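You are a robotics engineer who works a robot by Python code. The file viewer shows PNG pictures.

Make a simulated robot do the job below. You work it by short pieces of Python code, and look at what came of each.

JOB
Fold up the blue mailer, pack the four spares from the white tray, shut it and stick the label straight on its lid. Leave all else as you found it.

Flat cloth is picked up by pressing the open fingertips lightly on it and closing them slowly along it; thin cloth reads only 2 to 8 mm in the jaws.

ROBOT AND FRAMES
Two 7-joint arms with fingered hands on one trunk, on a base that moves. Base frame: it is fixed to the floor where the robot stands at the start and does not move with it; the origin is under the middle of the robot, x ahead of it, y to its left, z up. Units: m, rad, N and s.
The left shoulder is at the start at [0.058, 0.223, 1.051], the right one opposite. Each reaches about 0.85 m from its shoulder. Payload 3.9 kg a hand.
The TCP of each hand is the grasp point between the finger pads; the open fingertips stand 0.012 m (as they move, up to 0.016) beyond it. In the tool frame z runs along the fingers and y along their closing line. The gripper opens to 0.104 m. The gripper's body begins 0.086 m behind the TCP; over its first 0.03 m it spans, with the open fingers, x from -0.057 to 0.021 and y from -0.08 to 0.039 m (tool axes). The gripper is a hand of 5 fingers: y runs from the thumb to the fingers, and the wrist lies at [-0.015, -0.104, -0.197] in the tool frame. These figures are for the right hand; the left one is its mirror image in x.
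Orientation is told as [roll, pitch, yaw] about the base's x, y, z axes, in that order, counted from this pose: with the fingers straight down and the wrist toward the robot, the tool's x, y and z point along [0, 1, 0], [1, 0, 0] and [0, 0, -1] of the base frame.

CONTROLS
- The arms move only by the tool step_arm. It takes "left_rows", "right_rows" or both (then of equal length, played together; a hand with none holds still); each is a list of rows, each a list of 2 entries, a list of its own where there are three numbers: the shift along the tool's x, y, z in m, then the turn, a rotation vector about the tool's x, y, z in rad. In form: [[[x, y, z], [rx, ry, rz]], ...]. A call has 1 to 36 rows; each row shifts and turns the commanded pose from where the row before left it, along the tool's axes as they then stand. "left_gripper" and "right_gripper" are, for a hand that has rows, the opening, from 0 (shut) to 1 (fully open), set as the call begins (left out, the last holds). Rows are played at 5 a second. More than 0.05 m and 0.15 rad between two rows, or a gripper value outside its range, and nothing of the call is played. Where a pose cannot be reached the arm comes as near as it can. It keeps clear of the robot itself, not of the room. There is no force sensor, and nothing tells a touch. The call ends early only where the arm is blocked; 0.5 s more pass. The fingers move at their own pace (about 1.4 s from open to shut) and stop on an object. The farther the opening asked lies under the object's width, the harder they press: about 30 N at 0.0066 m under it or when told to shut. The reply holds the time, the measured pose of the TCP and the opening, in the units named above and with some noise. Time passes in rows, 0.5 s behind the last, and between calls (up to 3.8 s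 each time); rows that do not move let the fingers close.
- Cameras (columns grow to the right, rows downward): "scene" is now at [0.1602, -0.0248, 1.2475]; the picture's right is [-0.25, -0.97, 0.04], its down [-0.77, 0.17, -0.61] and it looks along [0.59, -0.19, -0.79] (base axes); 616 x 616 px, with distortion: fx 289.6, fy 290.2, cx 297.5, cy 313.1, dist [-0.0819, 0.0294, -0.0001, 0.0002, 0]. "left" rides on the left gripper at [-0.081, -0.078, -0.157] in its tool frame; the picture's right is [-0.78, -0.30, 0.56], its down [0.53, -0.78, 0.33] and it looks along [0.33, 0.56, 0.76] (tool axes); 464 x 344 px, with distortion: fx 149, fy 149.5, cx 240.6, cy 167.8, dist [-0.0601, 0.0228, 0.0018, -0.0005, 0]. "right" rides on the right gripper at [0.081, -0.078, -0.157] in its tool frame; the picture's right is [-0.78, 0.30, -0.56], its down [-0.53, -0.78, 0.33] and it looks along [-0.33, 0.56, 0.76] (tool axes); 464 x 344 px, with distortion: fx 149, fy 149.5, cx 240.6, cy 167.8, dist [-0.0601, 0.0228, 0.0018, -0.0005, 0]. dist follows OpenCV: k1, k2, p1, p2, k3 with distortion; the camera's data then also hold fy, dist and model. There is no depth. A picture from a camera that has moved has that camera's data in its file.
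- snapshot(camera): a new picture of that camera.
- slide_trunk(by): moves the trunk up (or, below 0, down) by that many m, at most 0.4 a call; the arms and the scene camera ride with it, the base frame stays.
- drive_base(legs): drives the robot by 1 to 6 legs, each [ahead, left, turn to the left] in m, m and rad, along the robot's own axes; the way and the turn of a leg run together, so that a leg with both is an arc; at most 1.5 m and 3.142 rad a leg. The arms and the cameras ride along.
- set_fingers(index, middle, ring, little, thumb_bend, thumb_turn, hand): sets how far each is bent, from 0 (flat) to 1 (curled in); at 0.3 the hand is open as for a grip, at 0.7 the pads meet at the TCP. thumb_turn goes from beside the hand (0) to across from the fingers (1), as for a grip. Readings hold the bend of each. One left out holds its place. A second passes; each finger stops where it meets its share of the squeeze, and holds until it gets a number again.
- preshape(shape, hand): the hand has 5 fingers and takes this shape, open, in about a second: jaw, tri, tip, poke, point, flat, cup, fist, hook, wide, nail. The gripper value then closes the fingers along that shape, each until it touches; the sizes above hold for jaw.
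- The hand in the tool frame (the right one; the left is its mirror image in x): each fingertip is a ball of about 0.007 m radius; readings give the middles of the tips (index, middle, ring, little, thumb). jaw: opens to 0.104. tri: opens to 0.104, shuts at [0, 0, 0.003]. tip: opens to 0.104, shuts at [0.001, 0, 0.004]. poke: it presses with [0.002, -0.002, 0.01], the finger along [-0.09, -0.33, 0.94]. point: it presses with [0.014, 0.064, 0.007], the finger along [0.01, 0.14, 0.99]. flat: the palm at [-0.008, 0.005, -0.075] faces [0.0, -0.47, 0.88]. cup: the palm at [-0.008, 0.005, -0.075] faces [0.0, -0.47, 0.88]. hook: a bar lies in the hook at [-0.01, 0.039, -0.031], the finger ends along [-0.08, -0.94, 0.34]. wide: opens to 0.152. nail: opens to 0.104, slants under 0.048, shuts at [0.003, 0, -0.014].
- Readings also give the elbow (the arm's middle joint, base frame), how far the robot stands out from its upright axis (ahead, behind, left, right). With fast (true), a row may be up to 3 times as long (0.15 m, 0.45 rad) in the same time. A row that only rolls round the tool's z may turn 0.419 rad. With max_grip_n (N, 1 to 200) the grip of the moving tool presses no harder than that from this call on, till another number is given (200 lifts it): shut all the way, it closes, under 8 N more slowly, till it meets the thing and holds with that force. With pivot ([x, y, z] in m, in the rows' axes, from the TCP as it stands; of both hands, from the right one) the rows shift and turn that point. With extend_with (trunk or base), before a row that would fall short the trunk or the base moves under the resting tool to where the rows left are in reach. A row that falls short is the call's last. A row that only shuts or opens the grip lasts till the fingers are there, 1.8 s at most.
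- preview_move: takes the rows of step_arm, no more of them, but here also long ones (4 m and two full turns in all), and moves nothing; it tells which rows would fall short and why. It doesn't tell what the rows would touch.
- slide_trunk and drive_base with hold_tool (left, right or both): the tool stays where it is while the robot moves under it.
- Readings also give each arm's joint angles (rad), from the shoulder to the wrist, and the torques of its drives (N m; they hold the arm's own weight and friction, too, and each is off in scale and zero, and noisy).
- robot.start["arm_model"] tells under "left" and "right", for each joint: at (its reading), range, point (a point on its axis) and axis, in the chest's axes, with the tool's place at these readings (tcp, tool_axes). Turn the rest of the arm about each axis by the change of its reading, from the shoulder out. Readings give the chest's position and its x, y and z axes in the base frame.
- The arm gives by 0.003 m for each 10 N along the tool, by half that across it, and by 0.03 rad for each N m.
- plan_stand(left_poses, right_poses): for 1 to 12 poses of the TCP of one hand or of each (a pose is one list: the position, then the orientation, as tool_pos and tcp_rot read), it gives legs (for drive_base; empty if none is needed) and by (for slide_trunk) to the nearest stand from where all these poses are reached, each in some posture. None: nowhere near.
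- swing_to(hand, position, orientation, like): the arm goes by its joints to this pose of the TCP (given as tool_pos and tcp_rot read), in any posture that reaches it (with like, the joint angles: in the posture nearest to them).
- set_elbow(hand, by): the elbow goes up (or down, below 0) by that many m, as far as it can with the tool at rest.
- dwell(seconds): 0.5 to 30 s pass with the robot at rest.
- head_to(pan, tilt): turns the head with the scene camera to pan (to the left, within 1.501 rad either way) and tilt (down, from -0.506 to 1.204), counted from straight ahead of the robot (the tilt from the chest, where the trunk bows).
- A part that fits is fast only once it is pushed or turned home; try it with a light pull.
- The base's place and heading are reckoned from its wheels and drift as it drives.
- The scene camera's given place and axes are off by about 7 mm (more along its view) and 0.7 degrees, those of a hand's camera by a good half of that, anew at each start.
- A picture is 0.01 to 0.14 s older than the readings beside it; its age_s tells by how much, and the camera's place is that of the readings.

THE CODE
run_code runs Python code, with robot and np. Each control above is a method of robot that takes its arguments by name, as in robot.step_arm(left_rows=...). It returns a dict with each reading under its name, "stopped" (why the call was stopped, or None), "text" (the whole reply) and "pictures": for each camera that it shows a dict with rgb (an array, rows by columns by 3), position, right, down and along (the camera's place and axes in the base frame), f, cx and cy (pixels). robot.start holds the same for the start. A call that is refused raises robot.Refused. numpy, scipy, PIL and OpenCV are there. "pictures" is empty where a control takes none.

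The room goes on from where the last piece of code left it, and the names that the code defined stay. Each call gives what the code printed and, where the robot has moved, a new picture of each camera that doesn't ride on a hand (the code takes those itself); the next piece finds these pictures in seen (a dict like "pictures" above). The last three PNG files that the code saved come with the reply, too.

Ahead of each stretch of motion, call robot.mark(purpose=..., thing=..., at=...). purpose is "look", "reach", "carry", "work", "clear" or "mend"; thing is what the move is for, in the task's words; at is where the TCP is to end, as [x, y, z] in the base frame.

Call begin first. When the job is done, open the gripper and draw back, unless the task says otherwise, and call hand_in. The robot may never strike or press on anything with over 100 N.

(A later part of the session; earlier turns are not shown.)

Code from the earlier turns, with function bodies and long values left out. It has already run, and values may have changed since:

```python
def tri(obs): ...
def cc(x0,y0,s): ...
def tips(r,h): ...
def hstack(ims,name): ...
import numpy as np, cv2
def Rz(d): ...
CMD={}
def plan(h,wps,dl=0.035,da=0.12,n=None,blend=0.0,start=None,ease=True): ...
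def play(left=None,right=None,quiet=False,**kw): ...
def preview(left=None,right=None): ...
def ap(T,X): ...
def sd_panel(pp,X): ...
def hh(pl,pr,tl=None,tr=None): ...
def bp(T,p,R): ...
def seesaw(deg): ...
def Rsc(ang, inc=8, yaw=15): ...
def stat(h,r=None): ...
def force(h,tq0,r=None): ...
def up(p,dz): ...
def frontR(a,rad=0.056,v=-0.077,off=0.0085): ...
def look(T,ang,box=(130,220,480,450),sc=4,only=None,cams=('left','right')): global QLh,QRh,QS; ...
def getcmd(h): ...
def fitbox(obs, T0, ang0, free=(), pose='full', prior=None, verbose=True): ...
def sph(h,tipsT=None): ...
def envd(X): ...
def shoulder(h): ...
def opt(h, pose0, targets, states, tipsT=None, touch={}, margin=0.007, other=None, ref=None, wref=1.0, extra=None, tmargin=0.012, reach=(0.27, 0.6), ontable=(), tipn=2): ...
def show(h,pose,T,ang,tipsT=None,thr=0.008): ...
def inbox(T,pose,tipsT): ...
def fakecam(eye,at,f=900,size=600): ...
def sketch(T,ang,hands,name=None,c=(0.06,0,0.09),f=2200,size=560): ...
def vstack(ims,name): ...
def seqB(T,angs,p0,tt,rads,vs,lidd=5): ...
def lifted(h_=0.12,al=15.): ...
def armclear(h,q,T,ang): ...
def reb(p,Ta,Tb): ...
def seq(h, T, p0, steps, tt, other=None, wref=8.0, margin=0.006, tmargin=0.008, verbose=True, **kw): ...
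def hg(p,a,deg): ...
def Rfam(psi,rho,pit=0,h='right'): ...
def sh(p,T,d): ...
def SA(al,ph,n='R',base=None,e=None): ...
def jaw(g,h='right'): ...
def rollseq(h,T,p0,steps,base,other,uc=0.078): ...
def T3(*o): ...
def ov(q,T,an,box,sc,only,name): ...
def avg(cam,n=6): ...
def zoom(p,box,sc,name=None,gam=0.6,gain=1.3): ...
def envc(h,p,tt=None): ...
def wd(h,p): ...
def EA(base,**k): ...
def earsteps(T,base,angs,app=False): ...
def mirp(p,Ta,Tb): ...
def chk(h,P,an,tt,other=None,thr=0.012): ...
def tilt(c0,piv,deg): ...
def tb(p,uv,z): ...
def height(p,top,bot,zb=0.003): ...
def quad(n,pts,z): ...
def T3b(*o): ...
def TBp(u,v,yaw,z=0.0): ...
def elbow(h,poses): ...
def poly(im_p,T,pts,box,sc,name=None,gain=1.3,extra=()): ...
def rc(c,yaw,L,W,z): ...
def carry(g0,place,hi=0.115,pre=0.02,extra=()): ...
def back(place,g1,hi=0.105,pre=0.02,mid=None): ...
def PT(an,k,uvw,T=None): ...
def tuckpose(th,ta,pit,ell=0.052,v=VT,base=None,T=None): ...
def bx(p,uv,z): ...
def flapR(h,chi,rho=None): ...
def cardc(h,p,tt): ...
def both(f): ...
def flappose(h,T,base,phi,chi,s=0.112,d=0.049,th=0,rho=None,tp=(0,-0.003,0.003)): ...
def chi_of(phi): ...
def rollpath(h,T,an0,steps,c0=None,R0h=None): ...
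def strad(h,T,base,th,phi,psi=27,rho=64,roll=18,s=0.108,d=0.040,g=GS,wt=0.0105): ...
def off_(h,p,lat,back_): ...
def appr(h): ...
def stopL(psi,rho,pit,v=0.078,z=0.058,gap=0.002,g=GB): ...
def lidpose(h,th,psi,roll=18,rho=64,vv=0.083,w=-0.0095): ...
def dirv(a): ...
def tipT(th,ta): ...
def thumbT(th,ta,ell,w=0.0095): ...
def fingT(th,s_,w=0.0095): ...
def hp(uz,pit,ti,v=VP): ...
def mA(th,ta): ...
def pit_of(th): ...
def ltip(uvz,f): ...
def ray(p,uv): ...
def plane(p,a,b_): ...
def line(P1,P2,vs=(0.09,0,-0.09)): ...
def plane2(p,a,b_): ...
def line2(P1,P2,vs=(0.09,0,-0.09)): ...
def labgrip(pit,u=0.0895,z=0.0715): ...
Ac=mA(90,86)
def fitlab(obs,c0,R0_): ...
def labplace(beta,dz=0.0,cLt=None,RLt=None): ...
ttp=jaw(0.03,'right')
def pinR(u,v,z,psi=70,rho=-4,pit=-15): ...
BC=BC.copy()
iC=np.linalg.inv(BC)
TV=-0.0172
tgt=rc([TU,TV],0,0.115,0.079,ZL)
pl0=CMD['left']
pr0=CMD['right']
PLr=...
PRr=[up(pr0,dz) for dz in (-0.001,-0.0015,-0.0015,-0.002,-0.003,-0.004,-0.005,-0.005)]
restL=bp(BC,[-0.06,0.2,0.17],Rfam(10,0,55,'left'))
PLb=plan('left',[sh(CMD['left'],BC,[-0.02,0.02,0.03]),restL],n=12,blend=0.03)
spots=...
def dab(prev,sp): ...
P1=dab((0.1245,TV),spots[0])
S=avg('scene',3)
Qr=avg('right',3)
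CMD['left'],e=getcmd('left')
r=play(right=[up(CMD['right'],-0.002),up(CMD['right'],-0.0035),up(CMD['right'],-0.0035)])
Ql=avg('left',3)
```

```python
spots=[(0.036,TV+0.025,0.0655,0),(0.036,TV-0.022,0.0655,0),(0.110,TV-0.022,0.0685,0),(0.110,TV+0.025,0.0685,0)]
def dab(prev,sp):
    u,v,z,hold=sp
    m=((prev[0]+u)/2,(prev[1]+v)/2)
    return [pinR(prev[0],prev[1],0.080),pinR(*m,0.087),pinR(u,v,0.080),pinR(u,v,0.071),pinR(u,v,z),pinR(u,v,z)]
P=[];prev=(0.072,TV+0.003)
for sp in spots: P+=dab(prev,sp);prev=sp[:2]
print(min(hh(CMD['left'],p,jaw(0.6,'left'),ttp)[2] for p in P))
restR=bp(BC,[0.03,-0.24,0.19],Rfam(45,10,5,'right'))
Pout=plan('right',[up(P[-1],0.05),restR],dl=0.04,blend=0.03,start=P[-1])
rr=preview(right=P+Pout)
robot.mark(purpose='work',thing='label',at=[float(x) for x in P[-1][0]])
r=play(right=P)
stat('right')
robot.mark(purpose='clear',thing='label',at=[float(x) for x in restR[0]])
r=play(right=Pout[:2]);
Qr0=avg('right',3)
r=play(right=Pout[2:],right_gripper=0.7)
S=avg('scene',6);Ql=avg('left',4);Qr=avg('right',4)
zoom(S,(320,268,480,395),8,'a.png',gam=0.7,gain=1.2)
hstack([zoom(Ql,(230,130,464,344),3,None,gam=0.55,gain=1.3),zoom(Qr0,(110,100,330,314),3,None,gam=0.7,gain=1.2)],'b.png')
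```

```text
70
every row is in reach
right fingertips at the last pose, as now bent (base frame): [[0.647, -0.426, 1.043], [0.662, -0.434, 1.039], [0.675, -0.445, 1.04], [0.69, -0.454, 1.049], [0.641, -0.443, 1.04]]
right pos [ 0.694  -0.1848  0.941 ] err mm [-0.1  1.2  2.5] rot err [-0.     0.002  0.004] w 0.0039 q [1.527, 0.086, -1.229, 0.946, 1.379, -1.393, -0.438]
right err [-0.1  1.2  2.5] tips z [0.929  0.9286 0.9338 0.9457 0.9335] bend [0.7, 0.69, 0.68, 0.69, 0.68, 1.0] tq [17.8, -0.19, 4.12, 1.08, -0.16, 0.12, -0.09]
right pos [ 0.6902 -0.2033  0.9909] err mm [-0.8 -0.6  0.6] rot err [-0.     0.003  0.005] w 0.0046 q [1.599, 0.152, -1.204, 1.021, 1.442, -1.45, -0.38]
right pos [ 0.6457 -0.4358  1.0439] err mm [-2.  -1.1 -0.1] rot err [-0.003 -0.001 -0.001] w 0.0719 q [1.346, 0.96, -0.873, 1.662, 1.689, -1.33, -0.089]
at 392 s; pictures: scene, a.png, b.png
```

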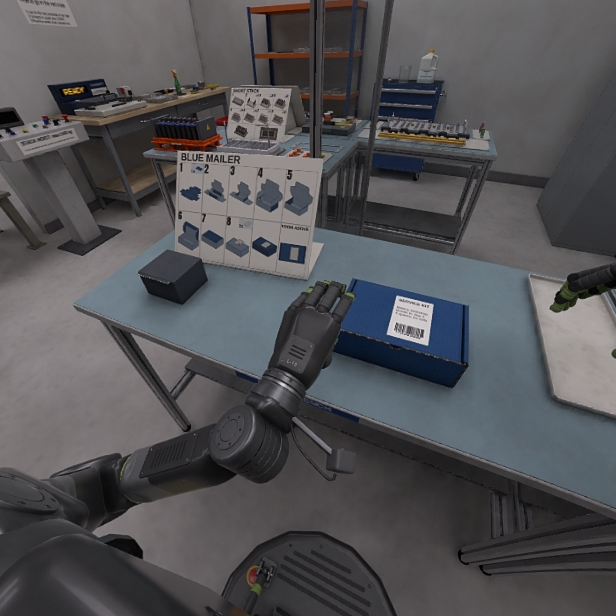

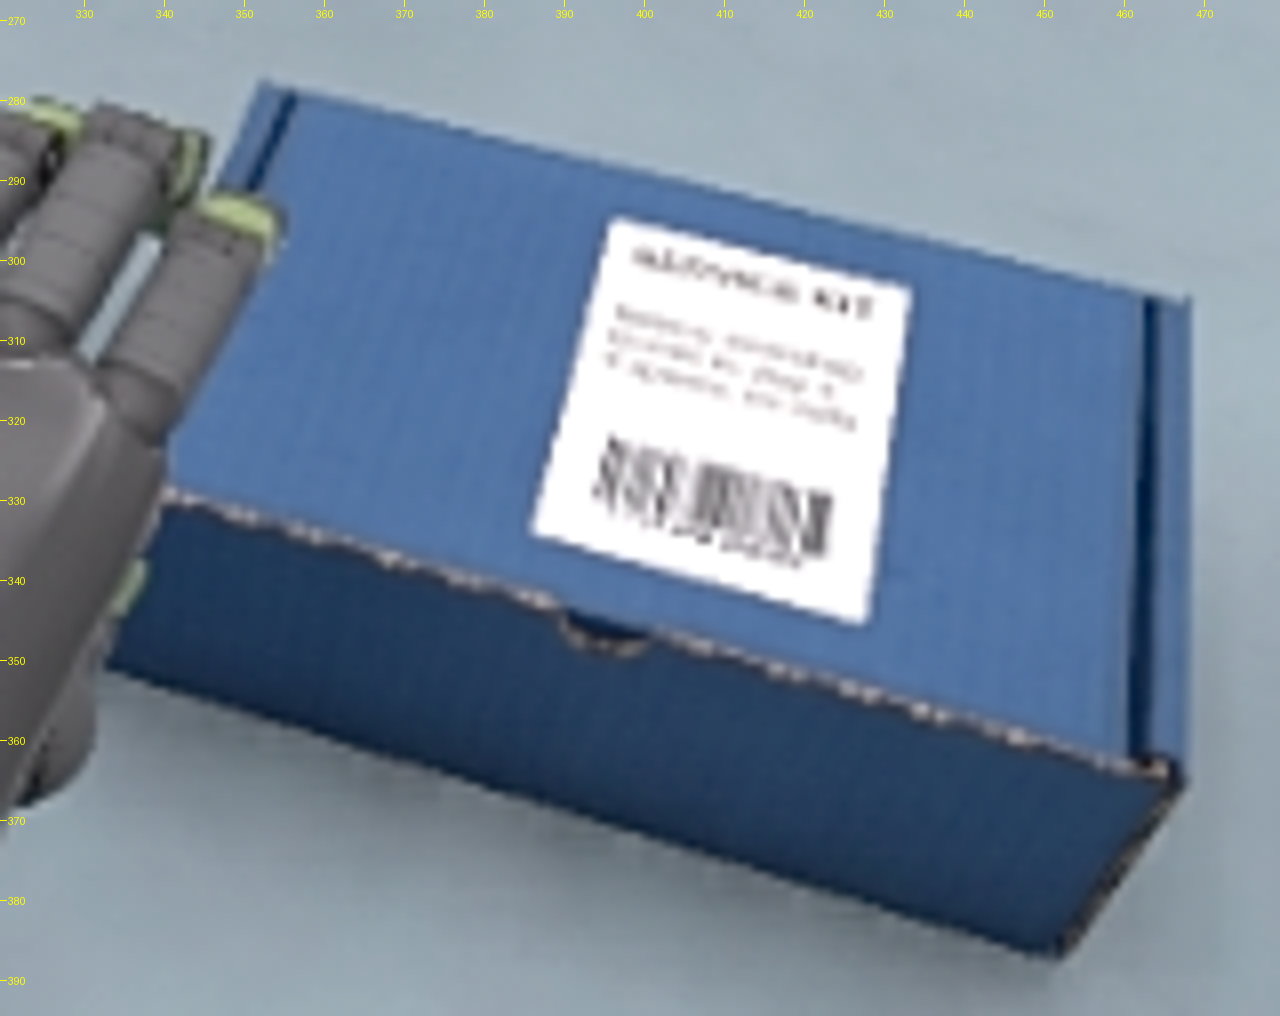

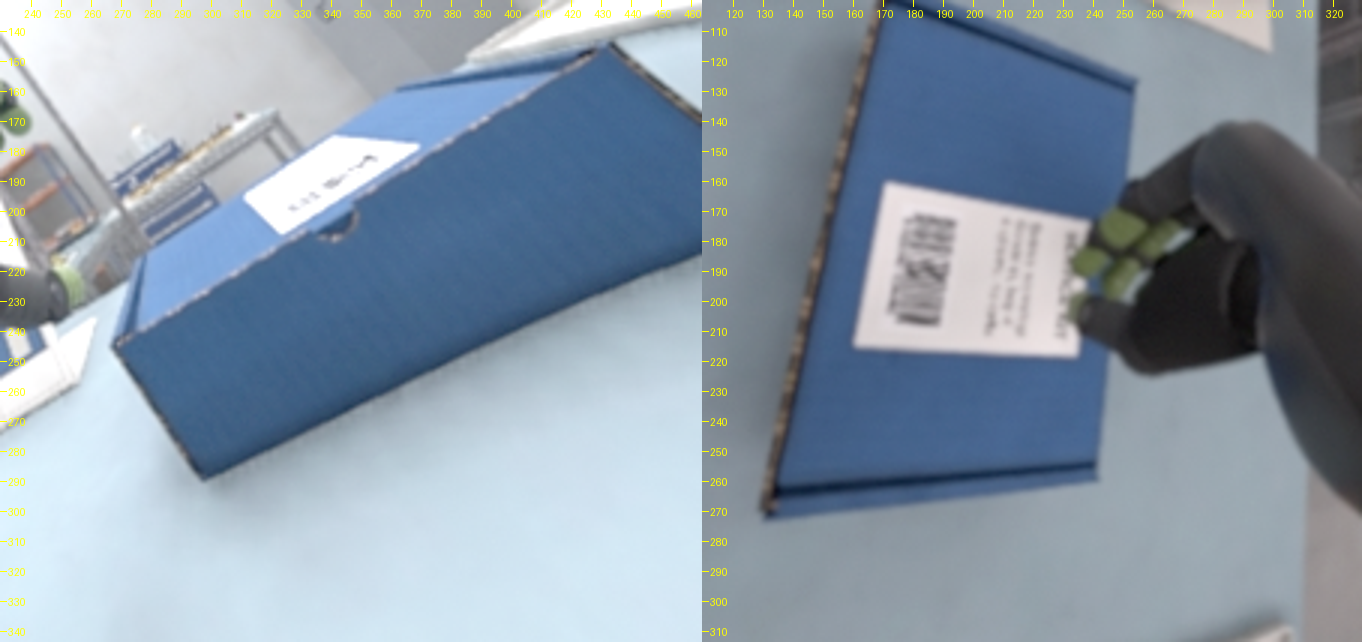

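```python
s=cc(320,268,8);q=cc(110-234,100,3);l=cc(230,130,3)
K={}
for k,o in {'lab NL':[(S,s(530,532)),(Qr0,q(885,180)),(Ql,l(278,235))],'lab NR':[(S,s(866,625)),(Qr0,q(853,347)),(Ql,l(423,145))],'lab FR':[(S,s(913,289)),(Qr0,q(1079,358)),(Ql,l(333,135))],'lab FL':[(S,s(611,215)),(Ql,l(242,197))],'box FR':[(S,s(1187,785)),(Qr0,q(762,519)),(Ql,l(612,43))],'box BR':[(S,s(1191,298)),(Qr0,q(1099,479))],'box BL':[(S,s(262,78)),(Qr0,q(1139,79))]}.items():
    X,e=tri(o);K[k]=ap(iC,X);print(k,K[k].round(4),np.abs(e).max().round(1))
an_=lambda a,b_:np.degrees(np.arctan2(*(K[a]-K[b_])[1::-1]))
print('label long',an_('lab FR','lab NR').round(1),an_('lab FL','lab NL').round(1),'box side',an_('box BR','box FR').round(1),'| label short',an_('lab NL','lab NR').round(1),'box back',an_('box BL','box BR').round(1))
restL=bp(BC,[-0.015,0.29,0.17],Rfam(10,0,50,'left'))
PLb=plan('left',[sh(CMD['left'],BC,[0.025,0.06,0.01]),restL],n=7,blend=0.03)
rr=preview(left=PLb);print([wd('left',p) for p in PLb],min(envc('left',p,jaw(0.7,'left')) for p in PLb),[show('left',p,BC,Ac,jaw(0.7,'left'),thr=0.03) for p in PLb])
```

```text
lab NL [0.0208 0.0215 0.0701] 0.7
lab NR [ 0.0218 -0.0567  0.0693] 0.7
lab FR [ 0.1382 -0.0566  0.0732] 0.2
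lab FL [0.141  0.0218 0.0715] 0.0
box FR [ 0.0008 -0.1251  0.0714] 0.4
box BR [ 0.1597 -0.1234  0.0747] 0.5
box BL [0.158  0.1231 0.0756] 0.3
label long 0.1 0.1 box side 0.6 | label short 90.8 box back 90.4
every row is in reach
left fingertips at the last pose, as now bent (base frame): [[0.552, 0.076, 1.05], [0.552, 0.093, 1.05], [0.55, 0.11, 1.053], [0.542, 0.125, 1.062], [0.502, 0.083, 0.992]]
[0.237, 0.238, 0.237, 0.237, 0.244, 0.258, 0.266] 0.11436503175886159 ['', '', '', '', '', '', '']
at 392 s; pictures: scene
```

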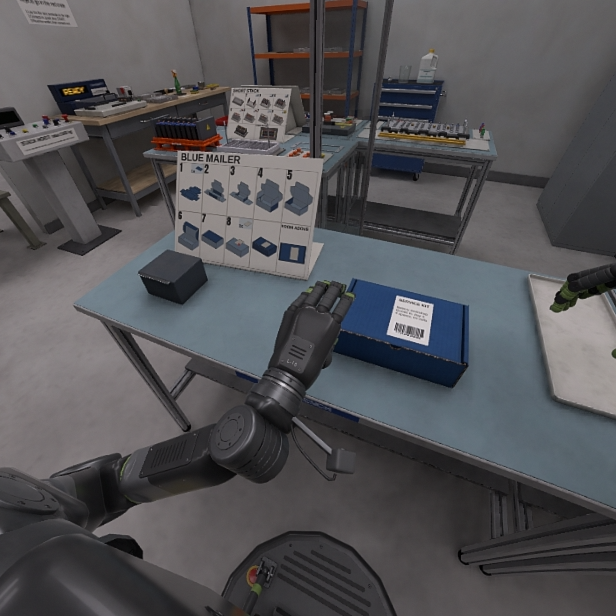

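```python
robot.mark(purpose='clear',thing='blue mailer',at=[float(x) for x in restL[0]])
r=play(left=PLb,left_gripper=0.7)
print(r['stopped'])
S=avg('scene',5);Qr=avg('right',3)
zoom(S,(120,140,616,430),3,'a.png',gam=0.8,gain=1.15)
zoom(Qr,(0,0,464,344),2,'b.png',gam=0.8,gain=1.1)
```

```text
left pos [0.5241 0.0825 1.0231] err mm [-0.5 -0.3 -0.9] rot err [-0.001 -0.003  0.001] w 0.075 q [0.084, 1.782, -0.417, 2.414, 2.557, 0.745, -0.983]
None
at 394 s; pictures: scene, a.png, b.png
```

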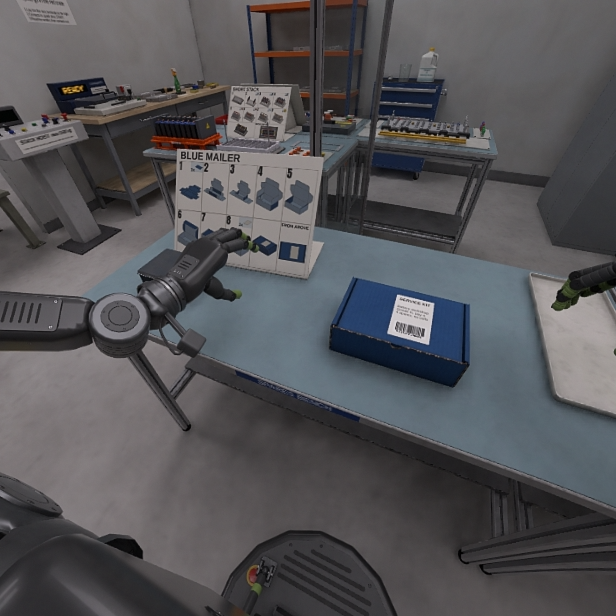

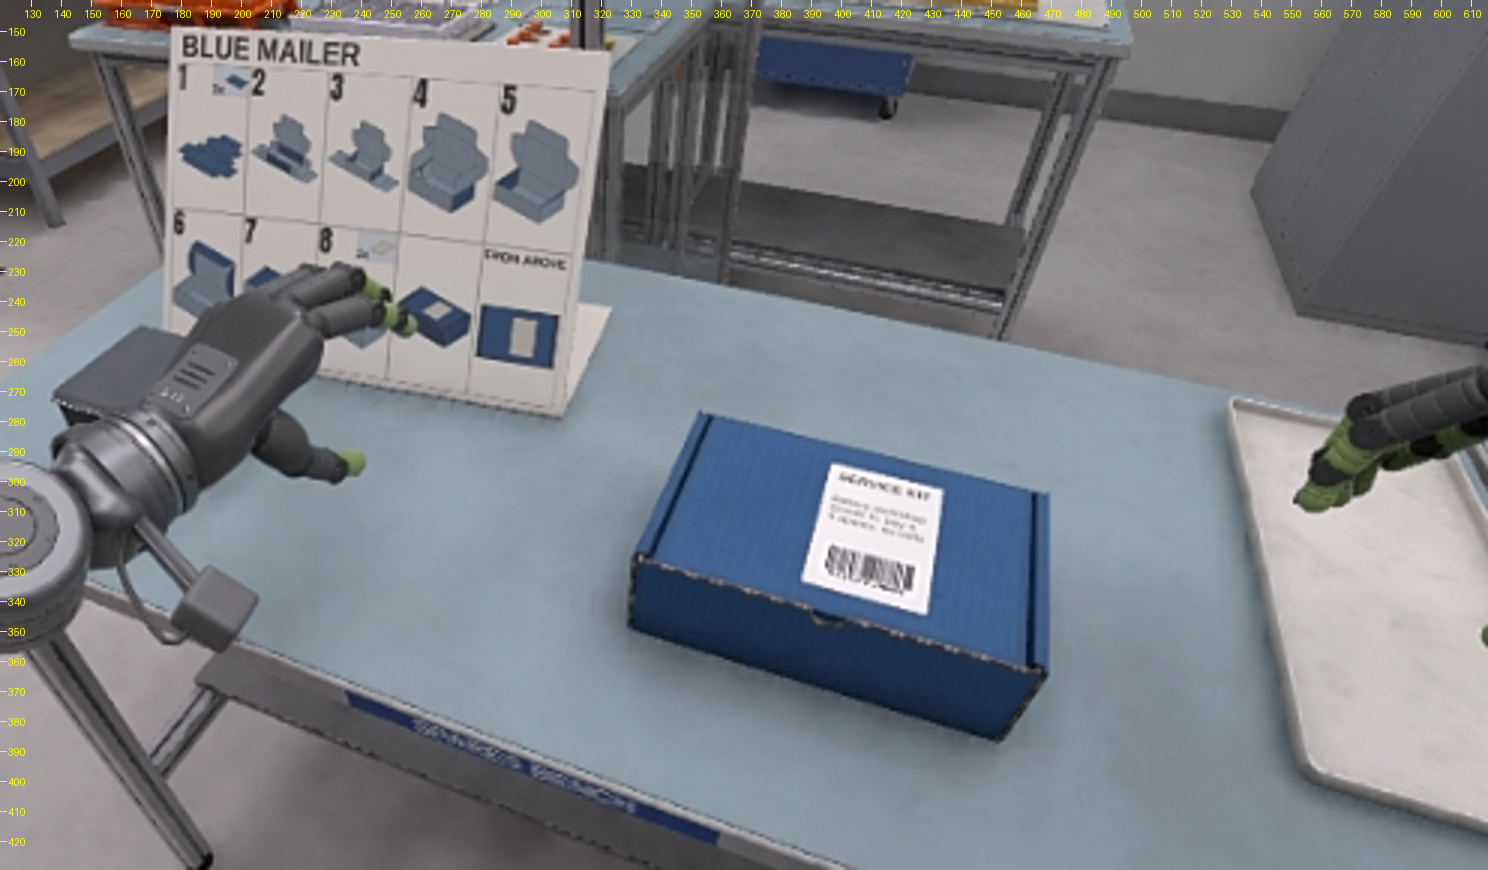

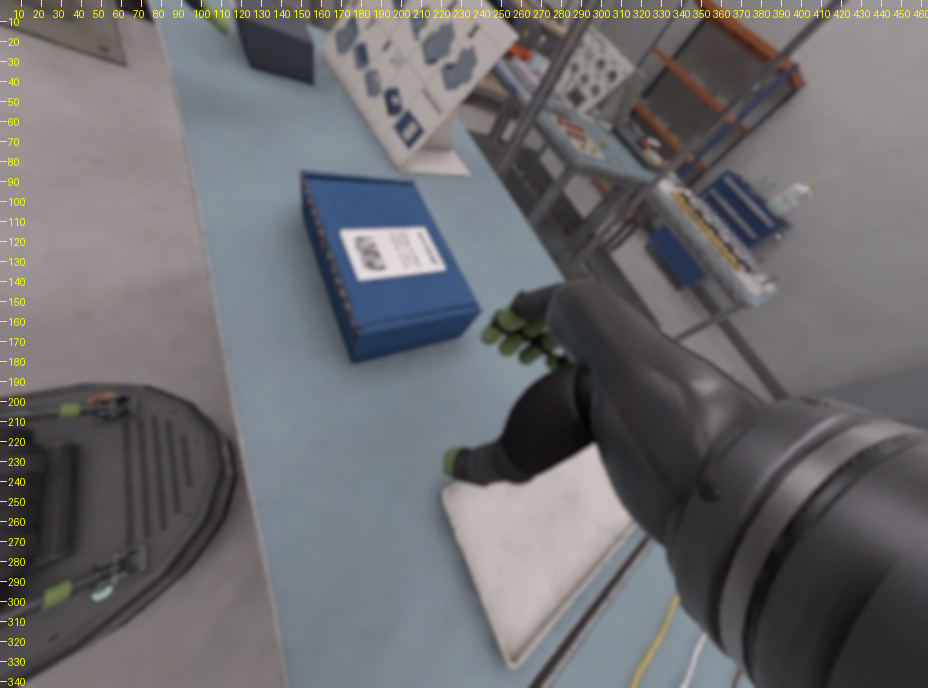

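Request:
hand_in()

```text
Handed in.
```

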